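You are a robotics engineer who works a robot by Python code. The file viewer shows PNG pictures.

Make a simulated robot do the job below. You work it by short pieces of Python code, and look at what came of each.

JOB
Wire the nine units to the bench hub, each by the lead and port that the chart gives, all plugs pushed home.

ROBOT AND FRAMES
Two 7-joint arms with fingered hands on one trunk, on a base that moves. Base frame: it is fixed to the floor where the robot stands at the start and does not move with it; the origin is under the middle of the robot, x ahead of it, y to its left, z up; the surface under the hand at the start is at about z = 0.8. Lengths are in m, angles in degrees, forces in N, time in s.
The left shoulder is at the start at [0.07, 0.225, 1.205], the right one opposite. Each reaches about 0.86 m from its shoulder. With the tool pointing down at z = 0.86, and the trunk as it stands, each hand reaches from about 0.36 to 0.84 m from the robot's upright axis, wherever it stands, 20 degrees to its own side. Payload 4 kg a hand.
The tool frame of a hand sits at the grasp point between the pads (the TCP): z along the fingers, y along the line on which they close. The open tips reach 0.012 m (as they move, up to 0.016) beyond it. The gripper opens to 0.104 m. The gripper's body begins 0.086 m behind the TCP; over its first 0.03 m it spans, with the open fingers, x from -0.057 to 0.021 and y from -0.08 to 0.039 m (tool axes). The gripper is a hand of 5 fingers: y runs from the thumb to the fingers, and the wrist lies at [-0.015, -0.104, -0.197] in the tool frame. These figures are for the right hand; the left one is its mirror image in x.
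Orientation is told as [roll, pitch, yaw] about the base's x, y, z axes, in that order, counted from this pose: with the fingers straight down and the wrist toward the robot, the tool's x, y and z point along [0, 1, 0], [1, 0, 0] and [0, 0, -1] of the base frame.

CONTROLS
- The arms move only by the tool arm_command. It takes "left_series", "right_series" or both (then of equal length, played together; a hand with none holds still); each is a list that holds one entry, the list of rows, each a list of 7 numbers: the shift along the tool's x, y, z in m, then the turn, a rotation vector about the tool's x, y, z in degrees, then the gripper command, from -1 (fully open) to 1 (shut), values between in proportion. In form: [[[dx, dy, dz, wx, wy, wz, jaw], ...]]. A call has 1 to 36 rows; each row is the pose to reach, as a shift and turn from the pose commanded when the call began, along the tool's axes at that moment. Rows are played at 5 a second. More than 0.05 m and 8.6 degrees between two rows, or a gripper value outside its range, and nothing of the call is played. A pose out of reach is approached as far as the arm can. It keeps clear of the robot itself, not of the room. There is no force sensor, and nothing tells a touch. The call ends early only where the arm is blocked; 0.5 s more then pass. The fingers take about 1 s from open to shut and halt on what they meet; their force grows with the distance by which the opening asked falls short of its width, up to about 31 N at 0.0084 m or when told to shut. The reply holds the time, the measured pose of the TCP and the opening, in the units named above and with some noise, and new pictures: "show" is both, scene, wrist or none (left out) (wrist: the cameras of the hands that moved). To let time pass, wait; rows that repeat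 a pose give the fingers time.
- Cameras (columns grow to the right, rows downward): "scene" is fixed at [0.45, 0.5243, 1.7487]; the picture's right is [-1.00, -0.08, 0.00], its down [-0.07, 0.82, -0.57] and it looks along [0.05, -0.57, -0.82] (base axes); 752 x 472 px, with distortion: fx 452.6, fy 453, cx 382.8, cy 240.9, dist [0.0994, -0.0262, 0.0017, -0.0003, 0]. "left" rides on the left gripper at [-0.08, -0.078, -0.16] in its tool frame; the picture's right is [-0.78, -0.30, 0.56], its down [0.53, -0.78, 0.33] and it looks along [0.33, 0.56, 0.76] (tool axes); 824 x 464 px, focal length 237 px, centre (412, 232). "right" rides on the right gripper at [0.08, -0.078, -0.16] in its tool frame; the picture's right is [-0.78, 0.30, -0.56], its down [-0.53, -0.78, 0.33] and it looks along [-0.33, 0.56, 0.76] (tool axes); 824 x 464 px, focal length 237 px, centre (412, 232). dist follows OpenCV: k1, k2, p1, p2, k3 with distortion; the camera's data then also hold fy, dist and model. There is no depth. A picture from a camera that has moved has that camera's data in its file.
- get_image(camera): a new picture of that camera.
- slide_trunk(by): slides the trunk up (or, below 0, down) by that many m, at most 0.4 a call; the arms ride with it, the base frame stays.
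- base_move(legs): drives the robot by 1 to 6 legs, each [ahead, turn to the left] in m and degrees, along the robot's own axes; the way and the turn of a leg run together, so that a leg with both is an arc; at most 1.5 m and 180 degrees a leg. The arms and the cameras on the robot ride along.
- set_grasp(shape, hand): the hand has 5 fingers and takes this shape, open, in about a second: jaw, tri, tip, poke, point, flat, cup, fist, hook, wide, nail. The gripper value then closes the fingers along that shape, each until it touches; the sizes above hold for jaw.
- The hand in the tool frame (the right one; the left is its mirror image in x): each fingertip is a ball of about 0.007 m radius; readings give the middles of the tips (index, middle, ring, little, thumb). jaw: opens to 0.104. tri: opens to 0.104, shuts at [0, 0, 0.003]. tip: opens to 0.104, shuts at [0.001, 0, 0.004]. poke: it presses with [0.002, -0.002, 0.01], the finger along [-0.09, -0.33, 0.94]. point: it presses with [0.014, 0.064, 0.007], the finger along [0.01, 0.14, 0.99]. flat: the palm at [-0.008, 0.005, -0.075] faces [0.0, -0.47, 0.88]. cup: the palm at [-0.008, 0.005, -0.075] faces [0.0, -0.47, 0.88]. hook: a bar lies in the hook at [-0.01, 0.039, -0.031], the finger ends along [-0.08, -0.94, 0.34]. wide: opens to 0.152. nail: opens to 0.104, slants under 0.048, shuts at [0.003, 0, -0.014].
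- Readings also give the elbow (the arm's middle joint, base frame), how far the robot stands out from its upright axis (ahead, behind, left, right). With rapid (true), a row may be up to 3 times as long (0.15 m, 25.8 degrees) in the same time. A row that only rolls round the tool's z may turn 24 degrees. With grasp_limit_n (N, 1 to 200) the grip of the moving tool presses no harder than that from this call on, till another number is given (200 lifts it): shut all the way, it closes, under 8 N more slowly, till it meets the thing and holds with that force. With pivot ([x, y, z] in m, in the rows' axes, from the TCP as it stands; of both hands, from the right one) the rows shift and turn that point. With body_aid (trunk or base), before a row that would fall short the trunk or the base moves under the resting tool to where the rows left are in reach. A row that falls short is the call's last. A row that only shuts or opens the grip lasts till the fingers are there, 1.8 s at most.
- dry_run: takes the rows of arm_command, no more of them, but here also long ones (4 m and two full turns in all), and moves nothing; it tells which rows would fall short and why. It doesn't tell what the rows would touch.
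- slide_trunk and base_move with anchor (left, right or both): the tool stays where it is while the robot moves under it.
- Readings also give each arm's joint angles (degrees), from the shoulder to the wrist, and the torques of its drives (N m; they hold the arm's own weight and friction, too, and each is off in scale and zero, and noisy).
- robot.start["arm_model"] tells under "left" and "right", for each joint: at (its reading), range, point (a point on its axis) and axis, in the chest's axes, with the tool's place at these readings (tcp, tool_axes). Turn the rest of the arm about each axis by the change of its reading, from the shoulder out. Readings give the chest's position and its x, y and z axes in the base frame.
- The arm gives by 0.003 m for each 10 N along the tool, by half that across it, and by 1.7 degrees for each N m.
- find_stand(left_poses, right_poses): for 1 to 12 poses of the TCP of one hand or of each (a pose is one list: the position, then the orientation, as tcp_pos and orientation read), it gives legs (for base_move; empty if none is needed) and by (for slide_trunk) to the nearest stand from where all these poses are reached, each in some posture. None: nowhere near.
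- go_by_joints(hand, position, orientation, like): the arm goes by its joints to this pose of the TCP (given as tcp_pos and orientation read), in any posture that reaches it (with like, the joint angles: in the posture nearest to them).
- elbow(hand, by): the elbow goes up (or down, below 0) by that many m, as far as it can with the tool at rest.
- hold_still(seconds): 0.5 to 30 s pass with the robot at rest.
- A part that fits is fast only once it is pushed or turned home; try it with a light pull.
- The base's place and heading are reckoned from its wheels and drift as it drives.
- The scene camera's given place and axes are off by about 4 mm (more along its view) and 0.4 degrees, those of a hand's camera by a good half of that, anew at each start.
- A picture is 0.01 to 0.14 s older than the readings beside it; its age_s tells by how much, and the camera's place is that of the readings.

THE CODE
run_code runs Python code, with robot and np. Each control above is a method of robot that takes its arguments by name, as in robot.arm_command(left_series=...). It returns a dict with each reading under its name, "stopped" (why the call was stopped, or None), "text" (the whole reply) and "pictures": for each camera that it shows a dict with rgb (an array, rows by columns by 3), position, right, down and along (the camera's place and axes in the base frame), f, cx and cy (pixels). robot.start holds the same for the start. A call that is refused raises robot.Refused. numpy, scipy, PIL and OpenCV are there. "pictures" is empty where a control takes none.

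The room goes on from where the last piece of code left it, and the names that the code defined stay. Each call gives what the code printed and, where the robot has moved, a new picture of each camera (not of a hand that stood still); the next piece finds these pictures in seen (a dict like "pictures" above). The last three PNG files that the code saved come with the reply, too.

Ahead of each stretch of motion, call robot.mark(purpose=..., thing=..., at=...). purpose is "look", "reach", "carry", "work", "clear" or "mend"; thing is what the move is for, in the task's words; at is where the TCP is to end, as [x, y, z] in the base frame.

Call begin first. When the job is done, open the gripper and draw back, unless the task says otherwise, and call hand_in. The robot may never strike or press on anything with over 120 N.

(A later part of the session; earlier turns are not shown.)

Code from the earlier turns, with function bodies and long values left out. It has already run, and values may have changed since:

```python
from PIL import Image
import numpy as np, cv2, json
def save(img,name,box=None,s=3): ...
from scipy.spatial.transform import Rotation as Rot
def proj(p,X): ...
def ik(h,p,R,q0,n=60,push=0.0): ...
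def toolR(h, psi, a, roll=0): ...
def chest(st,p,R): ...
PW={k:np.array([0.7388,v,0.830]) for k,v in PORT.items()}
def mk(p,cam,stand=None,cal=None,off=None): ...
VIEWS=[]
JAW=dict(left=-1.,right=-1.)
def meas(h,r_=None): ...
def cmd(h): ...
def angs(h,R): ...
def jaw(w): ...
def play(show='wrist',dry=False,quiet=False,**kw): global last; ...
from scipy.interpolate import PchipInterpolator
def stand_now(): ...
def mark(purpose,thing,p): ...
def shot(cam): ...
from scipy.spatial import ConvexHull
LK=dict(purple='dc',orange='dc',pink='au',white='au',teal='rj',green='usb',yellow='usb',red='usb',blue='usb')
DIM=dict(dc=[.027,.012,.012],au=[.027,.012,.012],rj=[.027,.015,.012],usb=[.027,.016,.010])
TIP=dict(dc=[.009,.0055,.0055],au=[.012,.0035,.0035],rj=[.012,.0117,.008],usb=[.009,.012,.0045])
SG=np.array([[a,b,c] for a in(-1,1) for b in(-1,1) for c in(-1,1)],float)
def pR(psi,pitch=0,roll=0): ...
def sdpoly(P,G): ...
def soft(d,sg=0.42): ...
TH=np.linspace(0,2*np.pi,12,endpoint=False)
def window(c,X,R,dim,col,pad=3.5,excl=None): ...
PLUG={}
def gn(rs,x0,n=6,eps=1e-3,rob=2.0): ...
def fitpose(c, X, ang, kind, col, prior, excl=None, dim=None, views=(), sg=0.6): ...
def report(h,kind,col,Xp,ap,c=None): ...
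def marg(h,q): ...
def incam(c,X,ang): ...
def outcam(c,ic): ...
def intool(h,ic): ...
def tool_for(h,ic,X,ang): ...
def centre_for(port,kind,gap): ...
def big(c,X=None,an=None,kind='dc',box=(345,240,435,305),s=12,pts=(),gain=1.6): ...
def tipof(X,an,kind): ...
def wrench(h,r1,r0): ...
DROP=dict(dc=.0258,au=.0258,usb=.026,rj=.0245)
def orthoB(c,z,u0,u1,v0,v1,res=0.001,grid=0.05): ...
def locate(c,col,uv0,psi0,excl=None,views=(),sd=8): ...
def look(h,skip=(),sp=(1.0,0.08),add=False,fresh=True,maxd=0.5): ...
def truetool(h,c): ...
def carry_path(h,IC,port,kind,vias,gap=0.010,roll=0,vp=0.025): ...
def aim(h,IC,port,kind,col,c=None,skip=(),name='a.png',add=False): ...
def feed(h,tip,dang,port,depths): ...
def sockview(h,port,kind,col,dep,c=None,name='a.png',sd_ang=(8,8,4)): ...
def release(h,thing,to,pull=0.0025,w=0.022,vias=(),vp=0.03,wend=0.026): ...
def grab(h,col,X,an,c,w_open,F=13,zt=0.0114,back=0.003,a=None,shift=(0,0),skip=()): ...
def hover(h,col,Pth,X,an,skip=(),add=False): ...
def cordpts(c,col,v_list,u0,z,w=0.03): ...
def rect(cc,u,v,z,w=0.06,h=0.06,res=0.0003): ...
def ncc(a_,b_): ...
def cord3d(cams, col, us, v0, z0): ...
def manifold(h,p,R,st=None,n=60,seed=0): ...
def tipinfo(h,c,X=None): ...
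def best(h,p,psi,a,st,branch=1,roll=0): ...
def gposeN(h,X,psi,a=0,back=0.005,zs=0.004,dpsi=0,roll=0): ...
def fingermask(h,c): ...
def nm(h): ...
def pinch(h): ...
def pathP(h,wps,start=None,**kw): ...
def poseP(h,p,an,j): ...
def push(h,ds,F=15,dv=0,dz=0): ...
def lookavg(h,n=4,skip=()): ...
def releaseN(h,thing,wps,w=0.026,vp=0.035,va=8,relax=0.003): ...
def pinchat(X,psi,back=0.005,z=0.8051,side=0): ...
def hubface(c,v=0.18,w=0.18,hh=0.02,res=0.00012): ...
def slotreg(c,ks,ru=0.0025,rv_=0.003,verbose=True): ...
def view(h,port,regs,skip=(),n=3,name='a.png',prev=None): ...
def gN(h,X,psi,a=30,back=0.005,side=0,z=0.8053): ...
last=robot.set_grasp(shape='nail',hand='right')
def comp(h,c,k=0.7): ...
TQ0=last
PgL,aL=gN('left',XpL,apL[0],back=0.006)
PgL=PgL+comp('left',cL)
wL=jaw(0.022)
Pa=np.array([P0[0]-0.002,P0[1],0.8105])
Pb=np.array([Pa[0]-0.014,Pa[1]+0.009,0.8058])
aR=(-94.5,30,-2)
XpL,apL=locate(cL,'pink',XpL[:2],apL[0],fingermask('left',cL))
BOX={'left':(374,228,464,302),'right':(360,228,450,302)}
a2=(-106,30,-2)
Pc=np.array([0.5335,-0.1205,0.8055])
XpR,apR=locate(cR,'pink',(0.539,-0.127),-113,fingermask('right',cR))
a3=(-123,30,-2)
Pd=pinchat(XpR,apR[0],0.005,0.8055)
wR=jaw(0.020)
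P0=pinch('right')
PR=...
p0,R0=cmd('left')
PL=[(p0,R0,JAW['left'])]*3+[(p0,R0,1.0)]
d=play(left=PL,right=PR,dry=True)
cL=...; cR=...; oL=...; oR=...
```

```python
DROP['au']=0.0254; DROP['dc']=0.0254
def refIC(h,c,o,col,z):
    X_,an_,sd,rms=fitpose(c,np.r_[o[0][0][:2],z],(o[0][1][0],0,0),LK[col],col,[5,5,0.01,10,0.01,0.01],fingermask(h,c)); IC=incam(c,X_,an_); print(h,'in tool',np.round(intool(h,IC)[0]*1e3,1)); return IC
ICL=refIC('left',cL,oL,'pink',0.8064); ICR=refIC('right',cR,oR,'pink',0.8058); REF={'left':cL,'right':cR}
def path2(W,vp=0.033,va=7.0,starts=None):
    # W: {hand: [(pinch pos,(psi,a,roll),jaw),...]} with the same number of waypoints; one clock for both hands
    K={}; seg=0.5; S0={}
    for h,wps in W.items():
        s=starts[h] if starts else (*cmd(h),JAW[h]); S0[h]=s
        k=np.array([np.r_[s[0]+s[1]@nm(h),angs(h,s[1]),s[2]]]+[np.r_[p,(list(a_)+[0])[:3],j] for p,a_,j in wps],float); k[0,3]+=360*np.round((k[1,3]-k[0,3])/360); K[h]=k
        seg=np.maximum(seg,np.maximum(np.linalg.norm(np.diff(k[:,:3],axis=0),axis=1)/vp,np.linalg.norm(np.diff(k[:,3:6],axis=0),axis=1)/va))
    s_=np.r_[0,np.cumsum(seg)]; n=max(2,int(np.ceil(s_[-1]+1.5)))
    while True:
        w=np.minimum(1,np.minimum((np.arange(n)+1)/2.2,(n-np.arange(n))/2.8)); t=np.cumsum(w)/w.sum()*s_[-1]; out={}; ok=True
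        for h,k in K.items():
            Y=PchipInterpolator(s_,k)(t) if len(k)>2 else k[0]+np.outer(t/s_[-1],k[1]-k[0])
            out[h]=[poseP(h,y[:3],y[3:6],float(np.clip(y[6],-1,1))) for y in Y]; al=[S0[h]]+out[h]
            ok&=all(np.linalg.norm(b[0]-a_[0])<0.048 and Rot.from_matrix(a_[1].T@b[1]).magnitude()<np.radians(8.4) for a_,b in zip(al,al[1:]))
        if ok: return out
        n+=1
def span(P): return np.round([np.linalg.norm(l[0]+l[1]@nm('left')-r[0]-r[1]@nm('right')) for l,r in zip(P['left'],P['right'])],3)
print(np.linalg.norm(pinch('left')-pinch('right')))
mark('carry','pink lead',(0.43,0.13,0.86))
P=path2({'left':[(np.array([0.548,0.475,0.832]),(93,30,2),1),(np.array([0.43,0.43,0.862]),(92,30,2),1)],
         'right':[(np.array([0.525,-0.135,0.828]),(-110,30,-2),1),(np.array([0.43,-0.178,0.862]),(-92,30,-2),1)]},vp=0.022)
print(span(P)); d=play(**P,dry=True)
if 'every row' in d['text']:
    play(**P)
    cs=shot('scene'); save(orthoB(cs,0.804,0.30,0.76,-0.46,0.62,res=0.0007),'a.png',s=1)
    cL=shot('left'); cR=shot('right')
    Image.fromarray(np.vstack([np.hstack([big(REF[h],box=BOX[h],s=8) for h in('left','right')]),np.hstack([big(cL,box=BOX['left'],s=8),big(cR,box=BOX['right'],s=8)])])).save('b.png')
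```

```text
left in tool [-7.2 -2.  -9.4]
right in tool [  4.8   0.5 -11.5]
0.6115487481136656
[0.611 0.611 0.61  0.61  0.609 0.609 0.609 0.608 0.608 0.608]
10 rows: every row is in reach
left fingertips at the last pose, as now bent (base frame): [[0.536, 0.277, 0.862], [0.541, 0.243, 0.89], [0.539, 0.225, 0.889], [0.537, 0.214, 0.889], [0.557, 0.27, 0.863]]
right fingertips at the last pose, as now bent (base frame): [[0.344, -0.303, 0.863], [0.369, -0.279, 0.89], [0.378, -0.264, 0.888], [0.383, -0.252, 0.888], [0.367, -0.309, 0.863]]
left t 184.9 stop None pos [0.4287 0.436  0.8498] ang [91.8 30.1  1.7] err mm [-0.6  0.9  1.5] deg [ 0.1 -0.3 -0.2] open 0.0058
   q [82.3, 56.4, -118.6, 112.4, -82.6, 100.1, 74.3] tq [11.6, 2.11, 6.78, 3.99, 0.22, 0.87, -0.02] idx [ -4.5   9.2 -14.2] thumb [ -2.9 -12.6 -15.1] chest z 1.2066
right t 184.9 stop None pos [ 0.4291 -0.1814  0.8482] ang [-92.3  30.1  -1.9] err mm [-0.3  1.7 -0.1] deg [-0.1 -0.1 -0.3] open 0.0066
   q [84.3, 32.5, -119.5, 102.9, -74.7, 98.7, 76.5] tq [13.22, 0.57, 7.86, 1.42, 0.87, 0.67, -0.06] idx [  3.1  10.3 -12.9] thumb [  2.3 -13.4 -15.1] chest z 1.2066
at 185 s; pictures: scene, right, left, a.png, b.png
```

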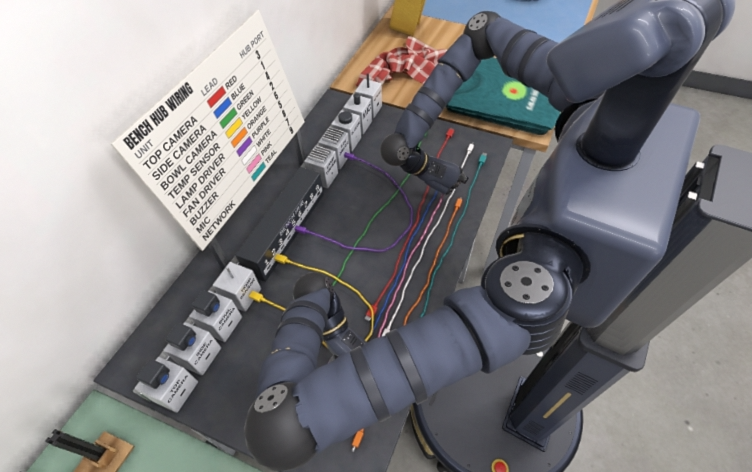

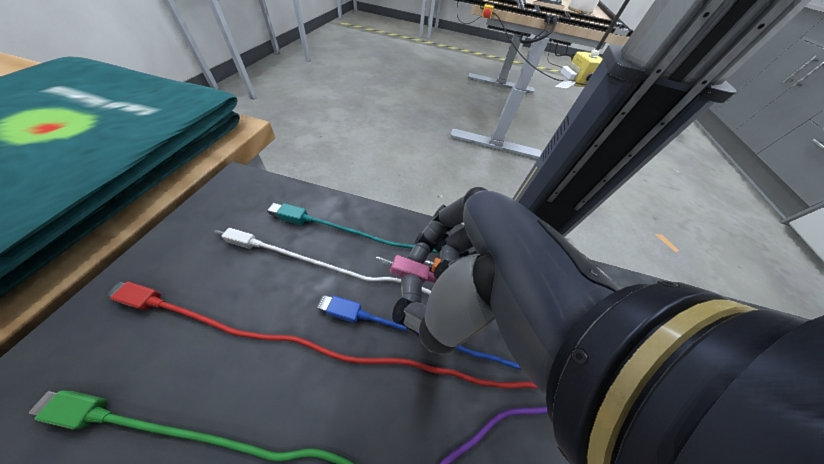

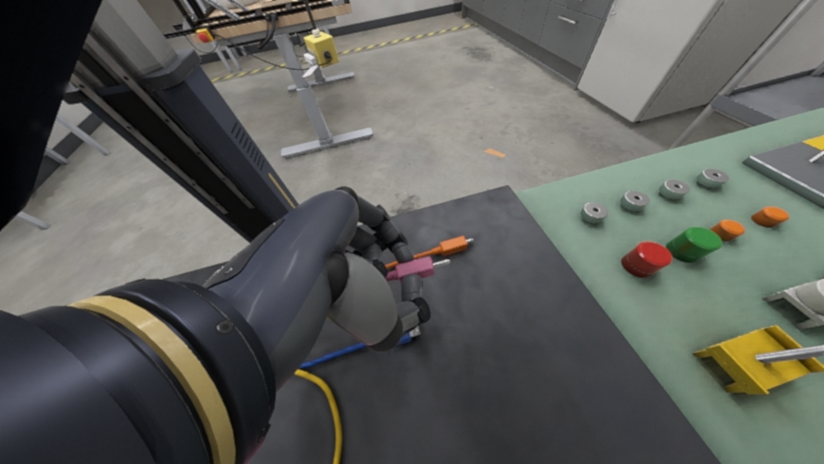

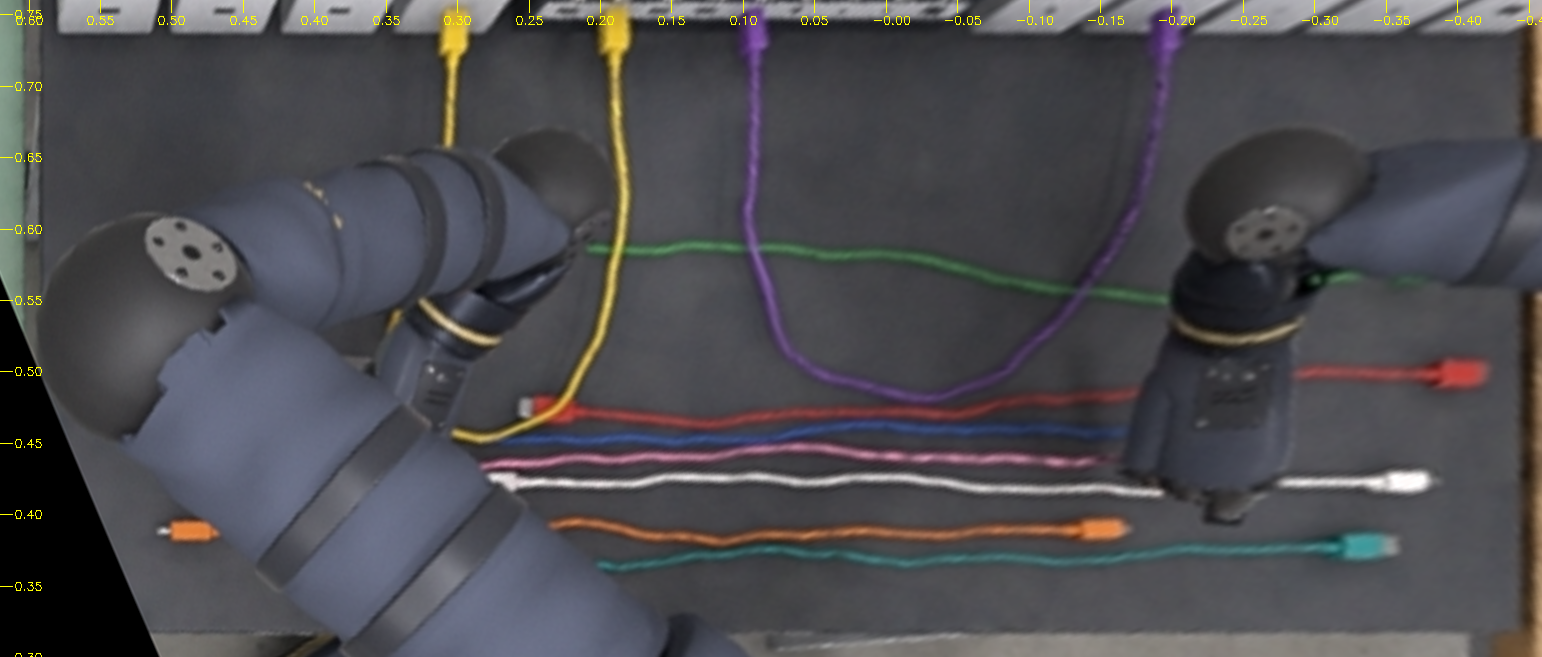

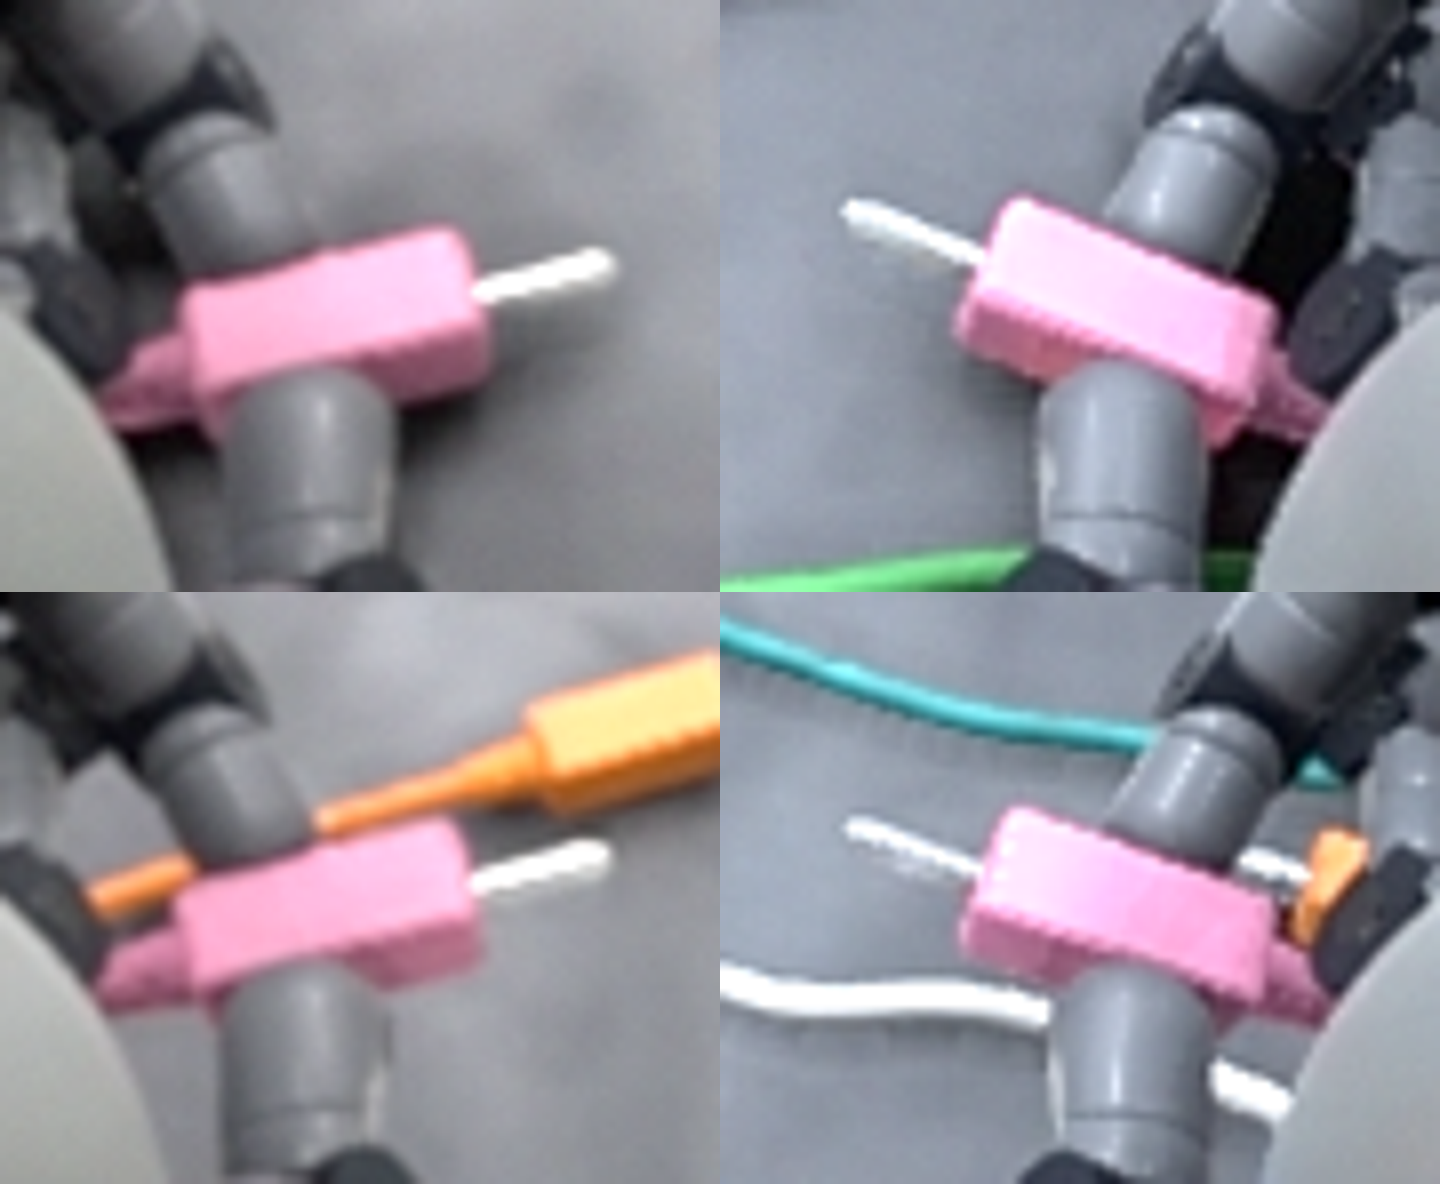

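```python
def sdtrue(P,G):
    try: H=ConvexHull(P)
    except Exception: return np.full(len(G),99.)
    V=P[H.vertices]; E=np.roll(V,-1,0)-V; D=G[:,None]-V[None]; t=np.clip((D*E).sum(-1)/(E*E).sum(-1),0,1)
    d=np.linalg.norm(D-t[...,None]*E,axis=-1).min(1); return np.where((G@H.equations[:,:2].T+H.equations[:,2]).max(1)<0,-d,d)
def layers2(c,X,R,dim,G,sg,kind):
    r=dim[3]; hd=np.array(dim[:3])/2; V=X+(SG*(hd-r))@R.T; uv=proj(c,V); k=c['f']/((X-c['position'])@c['along']); rp=r*k
    body=soft(sdtrue(uv,G)-rp,sg); dl=R.T@(c['position']-X); s1=np.sign(dl[1])
    Vt=X+((SG*(hd-r))[SG[:,2]>0]+[0,0,r*0.7])@R.T; topf=np.minimum(body,soft(sdtrue(proj(c,Vt),G)-0.7*rp,sg))
    B=np.vstack([np.c_[np.full(12,-hd[0]),.0038*np.cos(TH),.0038*np.sin(TH)],np.c_[np.full(12,-hd[0]-.013),.0027*np.cos(TH),.0027*np.sin(TH)]])
    boot=soft(sdpoly(proj(c,X+B@R.T),G),sg)
    e=proj(c,[X,X+R[:,0]*hd[0]]); d=e[1]-e[0]; s_=(G-e[0])@d/(d@d); side=np.clip(body-topf,0,1)
    return np.c_[topf,side,boot*(1-body),np.ones(len(G)),topf*s_,side*s_,body*(s_*s_-0.33)]
def res2(c,X,R,dim,win,sg,kind):
    G,f=win; M=layers2(c,X,R,dim,G,sg,kind); Pn=np.array([[0.7,-1,0,0,0,0,0],[0.8,0,-1,0,0,0,0],[0,0,0,0,1,0,0],[0,0,0,0,0.7,-1.5,0],[0,0,0,0,0,0,3]])*0.3
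    co=np.linalg.lstsq(np.vstack([M,Pn]),np.r_[f,np.zeros(5)],rcond=None)[0]; return (M@co-f)/max(np.percentile(f,90)-np.percentile(f,10),10)
SGC={'left':0.62,'right':0.45,'scene':0.5}
def handmask(h,tu=None):
    # the thumb and its root in the nail pinch, in picture coordinates
    sg=1 if h=='left' else -1
    def ex(G):
        x=412+sg*(G[:,0]-412); y=G[:,1]; ut=np.array([412.3,284.5]) if tu is None else np.array([412+sg*(tu[0]-412),tu[1]])
        m=np.hypot(x-ut[0],np.minimum(y-ut[1],0))<13.0
        return m|(x<387+(y-268)*0.5)
    return ex
def thumbuv(h,c): p,Rt=meas(h); return proj(c,[p+Rt@np.array(last[h+'_fingertips'])[4]])[0]
def calib(items,kind,col,d0,free=(1,1,1,1)):
    wins=[window(c,X,pR(psi),DIM[kind],col,pad=3.5,excl=ex) for c,X,psi,ex,h in items]; n=len(items)
    def rs(x):
        dim=np.array(d0)+x[:4]*1e-3; out=[x[:4]/np.where(free,2.,0.001)]
        for i,(c,X,psi,ex,h) in enumerate(items):
            y=x[4+3*i:7+3*i]; out.append(res2(c,X+[y[0]*1e-3,y[1]*1e-3,0],pR(psi+y[2]),dim,wins[i],SGC[h],kind)/0.1)
        return np.concatenate(out)
    x,sd=gn(rs,np.zeros(4+3*n),n=8,eps=0.02,rob=1.0); dim=np.array(d0)+x[:4]*1e-3; print(kind,np.round(dim*1e3,2),np.round(sd[:4],2),'rms',np.sqrt(np.mean(rs(x)[4:]**2))*0.1); return dim
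items=[(REF['left'],*outcam(REF['left'],ICL),handmask('left',(413,284)),'left'),(REF['right'],*outcam(REF['right'],ICR),handmask('right',(410,283)),'right')]
items=[(c_,X_,a_[0],e_,h_) for c_,X_,a_,e_,h_ in items]
print(thumbuv('left',cL),thumbuv('right',cR))
for it in items: calib([it],'au','pink',[0.027,0.0118,0.0095,0.0012])
DIM2={'au':calib(items,'au','pink',[0.027,0.0118,0.0095,0.0012])}
```

```text
[413.23543549 283.65149386] [409.9755012  283.66959834]
au [29.52 13.03 13.39  3.33] [0.17 0.17 0.29 0.22] rms 0.043947370453690134
au [29.05 13.38 12.33  2.8 ] [0.15 0.18 0.28 0.21] rms 0.04935914273245484
au [29.27 13.12 13.06  3.06] [0.11 0.12 0.2  0.15] rms 0.0480746320816505
at 185 s; pictures: none, as the robot has not moved
```

```python
cN=look('right',fresh=False,skip=('redR',))
csA=mk(VIEWS[0]['p'],'scene') if VIEWS[0]['cam']=='scene' else cs
def multi(name,cams,d0,prior=2.):
    P_=PLUG[name]; col=P_['col']; kind=LK[col]; X=P_['X']; R=pR(P_['psi']); wins=[window(c_,X,R,DIM[kind],col,pad=3.5) for c_,h_ in cams]
    def rs(x):
        return np.concatenate([x[:4]/prior]+[res2(c_,X+x[4:7]*1e-3,pR(P_['psi']+x[7]),np.array(d0)+x[:4]*1e-3,w_,SGC[h_],kind)/0.1 for (c_,h_),w_ in zip(cams,wins)])
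    x,sd=gn(rs,np.zeros(8),n=8,eps=0.02,rob=1.0); print(name,'dims',np.round(np.array(d0)*1e3+x[:4],1),'X',np.round(X+x[4:7]*1e-3,4),'sd',np.round(sd,1),'rms',round(np.sqrt(np.mean(rs(x)[4:]**2))*0.1,3))
cams=[(REF['right'],'right'),(csA,'scene')]
multi('blueR',cams,[0.028,0.016,0.008,0.0015]); multi('orangeR',cams,[0.028,0.012,0.011,0.0015]); multi('whiteR',cams,[0.028,0.012,0.011,0.0015]); multi('tealR',cams,[0.028,0.015,0.012,0.0015])
cams=[(cN,'right'),(csA,'scene')]
multi('blueR',cams,[0.028,0.016,0.008,0.0015]); multi('redR',cams,[0.028,0.016,0.008,0.0015]); multi('whiteR',cams,[0.028,0.012,0.011,0.0015]); multi('tealR',cams,[0.028,0.015,0.012,0.0015])
Image.fromarray(big(REF['right'],box=(20,135,400,235),s=4,gain=1.1)).save('a.png')
```

```text
pnp ['blueR', 'tealR'] drop [] [-0.95 -1.1   0.42  0.02 -0.01  0.02] [0.37 0.39 0.56] 0.04
blueR dims [28.4 16.3  8.8  1.9] X [ 0.4583 -0.2291  0.8052] sd [0.2 0.1 0.2 0.3 0.1 0.1 0.1 0.2] rms 0.073
orangeR dims [31.2 14.2 13.5  3.5] X [ 0.3813 -0.1458  0.7999] sd [0.2 0.2 0.3 0.3 0.2 0.1 0.1 0.3] rms 0.112
whiteR dims [29.1 11.9  7.4  1.6] X [ 0.4216 -0.3594  0.8076] sd [0.3 0.1 0.2 0.2 0.2 0.2 0.1 0.2] rms 0.127
tealR dims [31.9 16.5 14.3  4.2] X [ 0.3773 -0.3268  0.8067] sd [0.4 0.1 0.3 0.3 0.1 0.1 0.1 0.2] rms 0.086
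blueR dims [26.9 16.1  7.9  1.4] X [ 0.4581 -0.229   0.8056] sd [0.2 0.2 0.3 0.3 0.1 0.1 0.3 0.2] rms 0.055
redR dims [28.1 16.9  9.   2.3] X [ 0.4979 -0.3982  0.8061] sd [0.2 0.1 0.2 0.1 0.  0.4 0.4 0.1] rms 0.072
whiteR dims [29.3 12.6  6.2  2.2] X [ 0.4204 -0.3621  0.8048] sd [0.3 0.2 0.3 0.3 0.1 0.3 0.3 0.2] rms 0.125
tealR dims [29.6 17.9 12.5  4.3] X [ 0.377  -0.3271  0.8068] sd [0.3 0.2 0.3 0.3 0.1 0.1 0.2 0.3] rms 0.068
at 185 s; pictures: a.png
```

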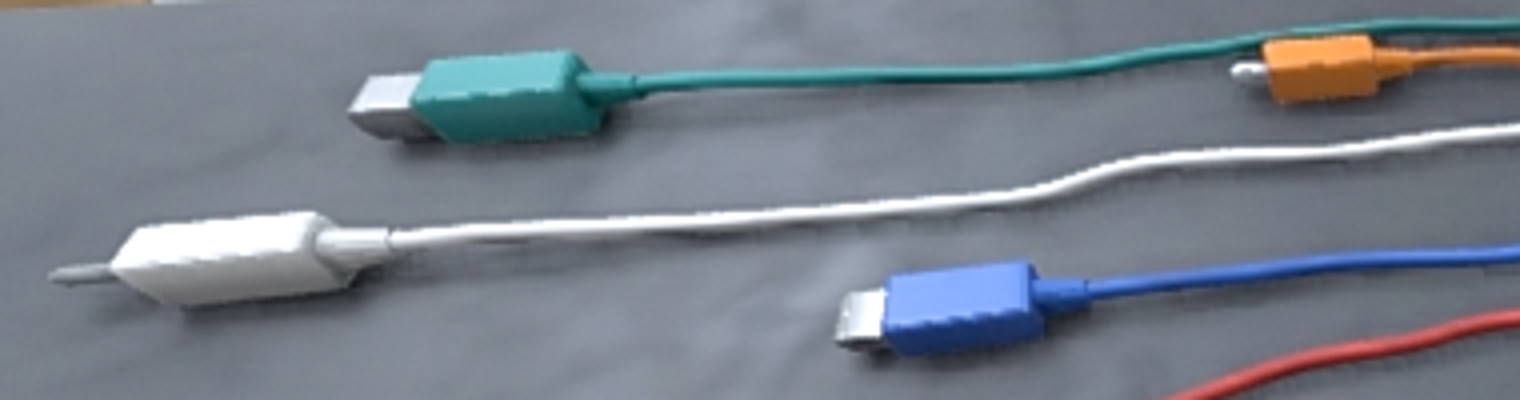

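```python
DROP['au']=0.0247; DROP['dc']=0.0247; DIM2['usb']=np.array([0.0278,0.0164,0.0086,0.0018]); DIM2['dc']=DIM2['au'].copy(); DIM2['rj']=np.array([0.029,0.0168,0.0125,0.003])
def fit2(c,h,X,ang,col,prior,ex='hand'):
    kind=LK[col]; dim=DIM2[kind]; Rz=pR(ang[0]); prior=np.array(prior,float); x=np.zeros(6); ex=handmask(h,TU.get(h)) if ex=='hand' else ex
    f=lambda x:(X+Rz@x[:3]*1e-3,pR(*(np.array(ang)+x[3:])))
    for rep in range(2):
        w=window(c,*f(x),dim[:3],col,pad=3.5 if rep==0 else 2.2,excl=ex)
        rs=lambda x:np.r_[res2(c,*f(x),dim,w,SGC[h],kind)/0.1,x/prior]
        x,sd=gn(rs,x,n=7,eps=0.02,rob=1.0)
    return f(x)[0],np.array(ang)+x[3:],sd,np.sqrt(np.mean((rs(x)[:-6]*0.1)**2))
TU={'left':thumbuv('left',cL),'right':thumbuv('right',cR)}
def refIC(h,c,X,psi,col,z):
    X_,an_,sd,rms=fit2(c,h,np.r_[X[:2],z],(psi,0,0),col,[5,5,0.01,10,0.01,0.01]); IC=incam(c,X_,an_); print(h,np.round(X_,4),np.round(an_[0],1),round(rms,3),'in tool',np.round(intool(h,IC)[0]*1e3,1)); return IC
ICL=refIC('left',REF['left'],oL[0][0],oL[0][1][0],'pink',0.8071); ICR=refIC('right',REF['right'],oR[0][0],oR[0][1][0],'pink',0.8065)
def drift(h,c,IC,col):
    Xp,ap=outcam(c,IC); out=[]
    for pr in([3,2,0.01,10,0.01,0.01],[3,2,0.3,10,10,0.01],[3,2,0.3,10,10,5]):
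        X_,an_,sd,rms=fit2(c,h,Xp,ap,col,pr); print('   shift',np.round(pR(ap[0]).T@(X_-Xp)*1e3,1),'turn',np.round(an_-ap,1),np.round(sd[3:],1),round(rms,3)); out.append((X_,an_))
    return out
for h,IC,c_ in(('left',ICL,cL),('right',ICR,cR)):
    print(h,'ref'); drift(h,REF[h],IC,'pink'); print(h,'now'); drift(h,c_,IC,'pink')
```

```text
left [0.5593 0.5003 0.8071] 88.7 0.045 in tool [ -7.2  -2.6 -10.2]
right [ 0.5379 -0.1213  0.8065] -127.8 0.051 in tool [  4.9  -0.1 -12.3]
left ref
   shift [-0. -0. -0.] turn [ 0.  0. -0.] [0.2 0.  0. ] 0.045
   shift [ 0.1  0.  -0.1] turn [-1.3  2.4 -0. ] [0.5 0.8 0. ] 0.044
   shift [ 0.1  0.  -0.1] turn [-1.3  2.4 -0.6] [0.5 0.8 0.7] 0.044
left now
   shift [-1.3  0.6  0. ] turn [5.9 0.  0. ] [0.3 0.  0. ] 0.241
   shift [-1.   1.1  0.1] turn [4.3 6.3 0. ] [0.7 1.2 0. ] 0.237
   shift [-1.   1.3 -0. ] turn [3.  5.6 7.6] [0.7 1.2 1. ] 0.24
right ref
   shift [ 0. -0.  0.] turn [-0.  0. -0.] [0.2 0.  0. ] 0.051
   shift [0.1 0.2 0.3] turn [ 2.8  5.6 -0. ] [0.4 0.7 0. ] 0.046
   shift [0.1 0.2 0.3] turn [ 2.9  5.7 -0.7] [0.4 0.8 0.8] 0.046
right now
   shift [-0.9  1.  -0. ] turn [ 3.9  0.  -0. ] [0.2 0.  0. ] 0.111
   shift [-0.6  0.7 -0.4] turn [ 8.3  8.4 -0. ] [0.4 0.7 0. ] 0.1
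   shift [-0.6  0.7 -0.2] turn [ 8.2  8.3 -4.9] [0.4 0.7 0.7] 0.103
at 185 s; pictures: none, as the robot has not moved
```

```python
def target(h,IC,port,kind,gap,ang=(0,0,0)):
    pt,at=tool_for(h,IC,centre_for(port,kind,gap),ang); return pt+toolR(h,*at)@nm(h),tuple(at)
Xp,ap=outcam(cR,ICR); ICRn=incam(cR,Xp+pR(ap[0])@np.array([-0.5,0.7,0])*1e-3,ap+[4.5,0,0])
tL,atL=target('left',ICL,'p7','au',0.008); tR,atR=target('right',ICRn,'MIC','au',0.008); print(tL,atL,tR,atR)
P=path2({'left':[(np.array([0.44,0.31,0.925]),(82,30,2),1),(np.array([0.53,0.16,0.915]),(45,30,2),1),(tL+[-0.035,0.005,0.012],atL,1),(tL,atL,1)],
         'right':[(np.array([0.47,-0.275,0.915]),(-78,30,-2),1),(np.array([0.575,-0.32,0.90]),(-38,30,-2),1),(tR+[-0.035,0,0.012],atR,1),(tR,atR,1)]},vp=0.03)
print(span(P)); ext={h:P[h]+[(P[h][-1][0]+[0.018,0,0],P[h][-1][1],1),(P[h][-1][0]+[0.036,0,0],P[h][-1][1],1)] for h in P}
d=play(**ext,dry=True)
for h in P:
    q=last[h+'_joint angles']; ms=[]
    for p,R,j in ext[h]:
        q,e,PP=ik(h,*chest(stand_now(),p,R),q,n=30,push=0.3); ms.append(marg(h,q))
    print(h,np.round(q),ms)
```

```text
[0.69674111 0.04985145 0.83248386] (np.float64(5.111944520223984), np.float64(29.790984920500883), np.float64(1.8926395066363177)) [ 0.70059687 -0.32887618  0.83174147] (np.float64(0.26490237853988885), np.float64(29.788703846486396), np.float64(-1.9052692218776357))
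[0.608 0.608 0.605 0.6   0.59  0.577 0.561 0.544 0.526 0.508 0.49  0.472
 0.453 0.434 0.417 0.401 0.39  0.383 0.38  0.379]
22 rows: every row is in reach
left fingertips at the last pose, as now bent (base frame): [[0.717, -0.175, 0.833], [0.682, -0.18, 0.865], [0.664, -0.177, 0.863], [0.651, -0.176, 0.861], [0.71, -0.196, 0.833]]
right fingertips at the last pose, as now bent (base frame): [[0.596, -0.554, 0.831], [0.569, -0.531, 0.864], [0.553, -0.524, 0.862], [0.541, -0.519, 0.86], [0.602, -0.532, 0.832]]
left [  71.  -18. -110.   35. -128.   97.   -8.] [16.6, 16.9, 17.4, 18.1, 18.9, 19.6, 19.6, 19.1, 18.1, 16.8, 15.5, 14.3, 13.3, 12.6, 12.3, 11.8, 11.4, 10.5, 9.4, 8.7, 7.3, 5.0]
right [  80.   39. -117.   77. -143.   69.  -20.] [18.2, 16.9, 15.2, 13.8, 12.9, 12.4, 12.2, 12.2, 12.6, 13.3, 14.3, 15.7, 18.0, 21.6, 22.6, 18.2, 16.1, 16.4, 17.6, 18.3, 19.8, 21.3]
at 185 s; pictures: scene
```

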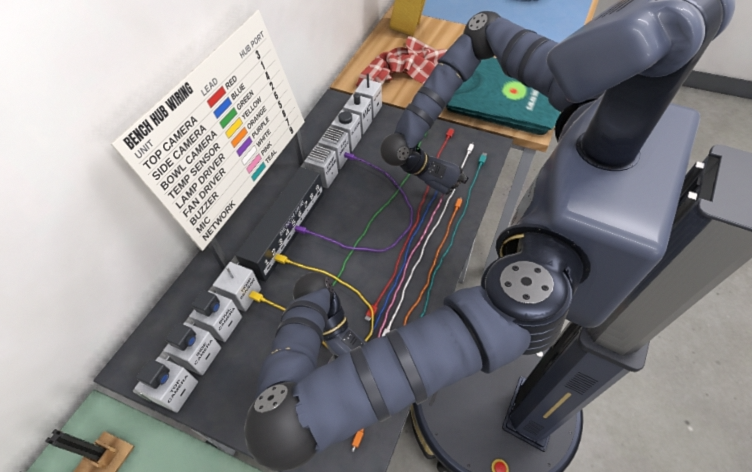

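```python
mark('carry','pink lead',tR)
play(**P)
def aim2(h,IC,port,col,regs=None,skip=(),n=3):
    kind=LK[col]; c=lookavg(h,n,skip=tuple(PW)+tuple(skip))
    if regs: c=slotreg(c,regs)
    TU[h]=thumbuv(h,c); Xp,ap=outcam(c,IC); print(h,'pred tip-port',np.round((tipof(Xp,ap,kind)-PW[port])*1e3,1),np.round(ap,1),'true-cmd',np.round((truetool(h,c)[0]-cmd(h)[0])*1e3,1))
    o=drift(h,c,IC,col)
    for X_,an_ in o[:2]: print('   tip-port',np.round((tipof(X_,an_,kind)-PW[port])*1e3,1),np.round(an_,1))
    bx=(384,232,474,298) if h=='left' else (350,232,440,298)
    return c,o,np.vstack([big(c,box=bx,s=10),big(c,*o[0],kind,box=bx,s=10,pts=[PW[port],tipof(*o[0],kind)])])
cL,oL,iL=aim2('left',ICL,'p7','pink',['p3','p4','p6','p8','p9']); cR,oR,iR=aim2('right',ICR,'MIC','pink',['MIC','NET','BUZZ'])
Image.fromarray(np.hstack([iL,iR])).save('a.png')
```

```text
left t 189.6 stop None pos [0.7011 0.0515 0.8193] ang [ 4.9 29.6  1.9] err mm [-0.6  0.8  0.5] deg [-0.   0.2 -0.2] open 0.0053
   q [67.8, -11.9, -101.1, 50.7, -136.7, 106.3, -2.8] tq [18.43, -2.31, 5.22, 3.21, -0.68, 0.72, 0.04] idx [ -4.5   9.2 -14.2] thumb [ -4.3 -13.4 -14.8] chest z 1.2047
right t 189.6 stop None pos [ 0.7067 -0.3293  0.8188] ang [ 0.3 29.5 -1.9] err mm [1.  0.1 0.7] deg [0.  0.3 0.1] open 0.0064
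   q [86.9, 41.5, -128.1, 86.7, -141.5, 69.5, -12.0] tq [14.67, -0.07, 7.77, -0.89, -1.12, 0.36, -0.03] idx [  3.1  10.3 -12.9] thumb [  2.3 -13.4 -15.1] chest z 1.2047
slots {'p3': (np.float64(-0.0), np.float64(-0.1), 39), 'p4': (np.float64(0.1), np.float64(-0.4), 33), 'p6': (np.float64(0.1), np.float64(-0.1), 39), 'p8': (np.float64(0.1), np.float64(-0.1), 39), 'p9': (np.float64(0.1), np.float64(-0.4), 96)} -> [ 0.1 -0.2  0. ]
left pred tip-port [-8.9  0.6 -0.1] [-0.2 -0.2 -0.2] true-cmd [-1.   0.6  0. ]
   shift [-0.1 -0.4 -0. ] turn [ 4.6  0.  -0. ] [0.2 0.  0. ] 0.042
   shift [ 0.2 -0.1 -0.5] turn [ 2.3  4.5 -0. ] [0.5 0.9 0. ] 0.037
   shift [ 0.2 -0.1 -0.6] turn [ 2.4  4.3 -0.8] [0.5 0.9 0.9] 0.037
   tip-port [-9.1  2.3 -0.1] [ 4.4 -0.2 -0.2]
   tip-port [-8.9  1.5  1.5] [ 2.1  4.3 -0.2]
slots {'MIC': (np.float64(-0.2), np.float64(0.2), 46), 'NET': (np.float64(-0.1), np.float64(-0.3), 91), 'BUZZ': (np.float64(-0.2), np.float64(0.5), 91)} -> [-0.2  0.3  0. ]
right pred tip-port [-6.3 -3.1  0.1] [-4.5 -0.3 -0.2] true-cmd [ 1.3 -0.3  0.3]
   shift [-0.7  1.4 -0. ] turn [ 0.9  0.  -0. ] [0.2 0.  0. ] 0.072
   shift [-0.2  0.8 -1.3] turn [ 5.6  9.1 -0. ] [0.4 0.6 0. ] 0.054
   shift [-0.2  0.9 -0.9] turn [ 5.7  9.3 -1.4] [0.4 0.6 0.7] 0.054
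   tip-port [-6.8 -1.2  0.1] [-3.7 -0.3 -0.2]
   tip-port [-6.6  0.3  3.1] [ 1.1  8.8 -0.2]
at 190 s; pictures: scene, right, left, a.png
```

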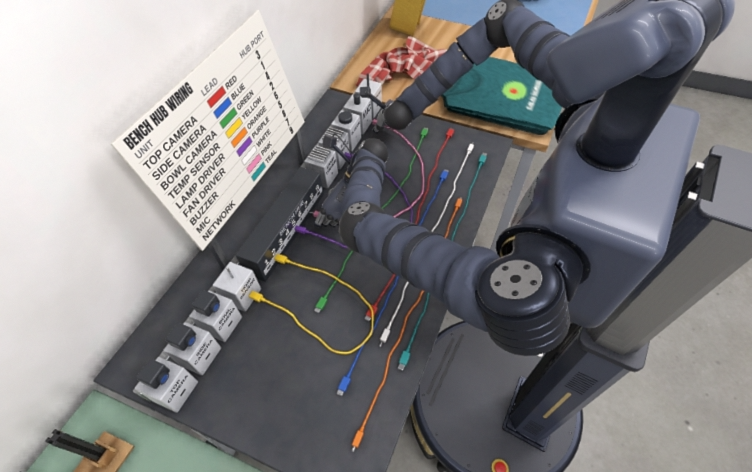

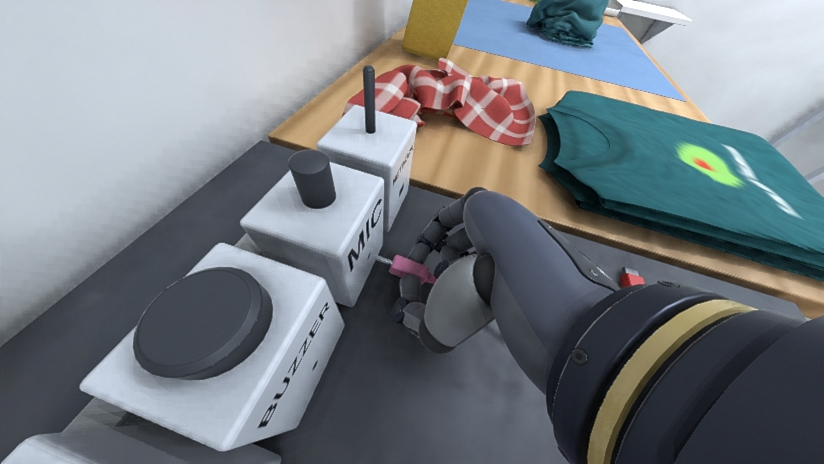

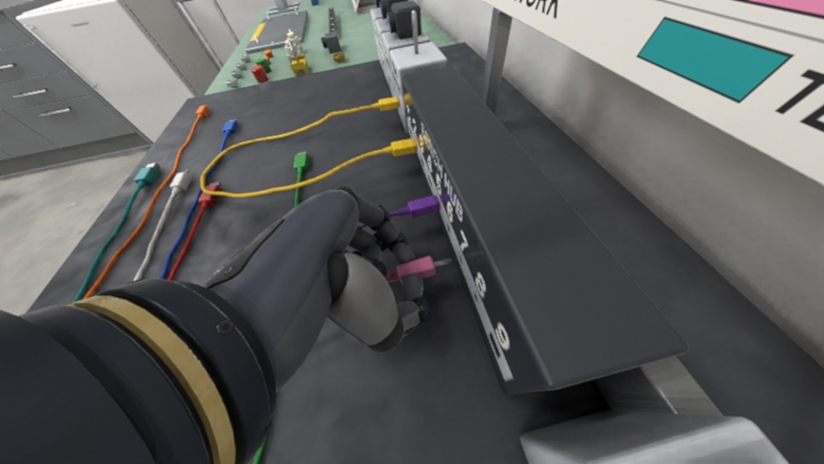

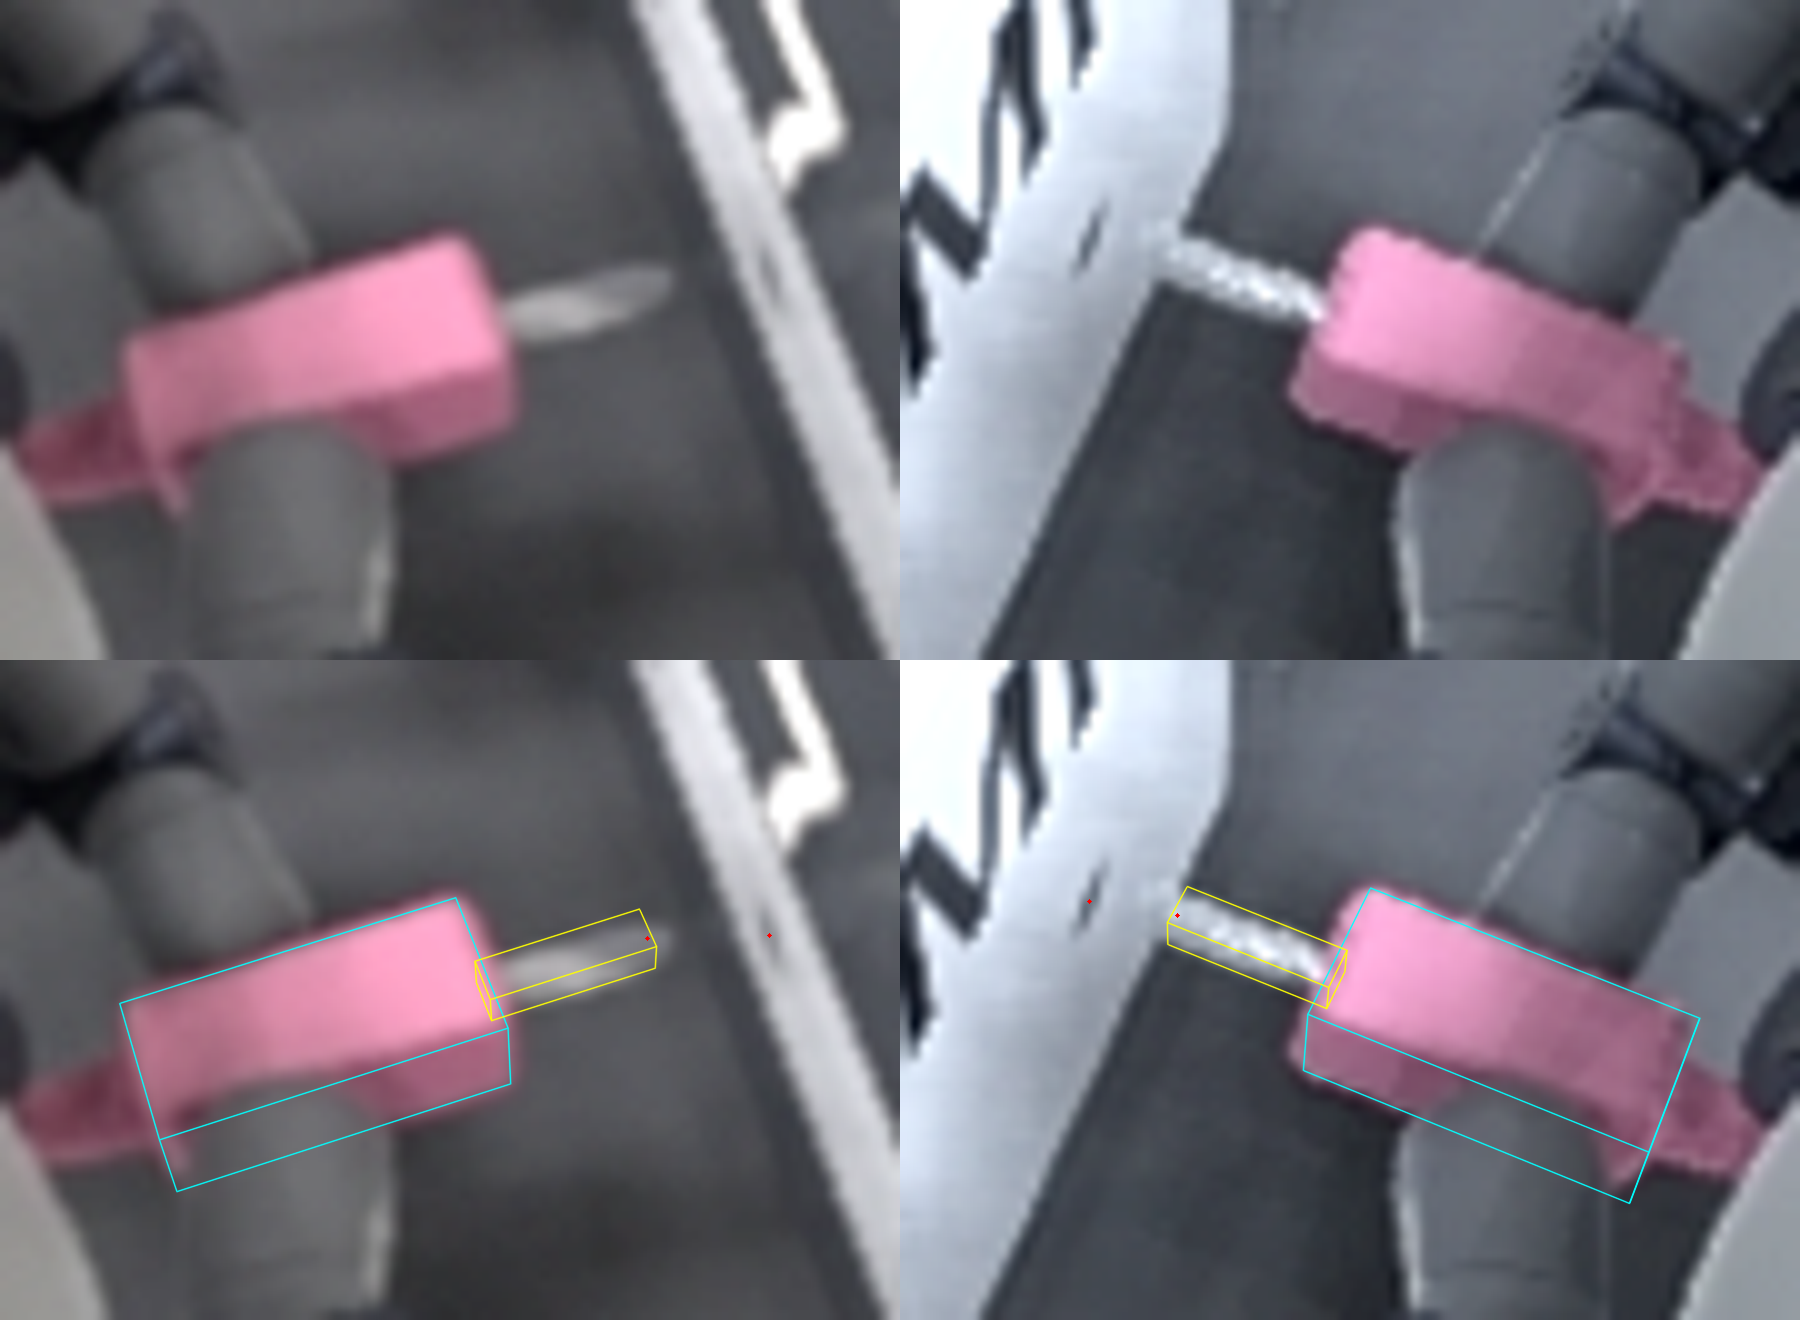

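```python
def sceneavg(n=4):
    ims=[shot('scene') for i in range(n)]; cs=dict(ims[0]); cs['rgb']=np.round(np.mean([i['rgb'] for i in ims],0)).astype(np.uint8); return cs
cs=sceneavg()
def scenecrop(cs,X,an,kind,port,s=22):
    u=proj(cs,[X])[0]; bx=(int(u[0])-20,int(u[1])-16,int(u[0])+14,int(u[1])+14)
    return np.vstack([big(cs,box=bx,s=s,gain=1.2),big(cs,X,an,kind,box=bx,s=s,gain=1.2,pts=[PW[port]])])
Image.fromarray(np.hstack([scenecrop(cs,*oL[0],'au','p7'),scenecrop(cs,*oR[0],'au','MIC')])).save('a.png')
```

```text
at 190 s; pictures: a.png
```

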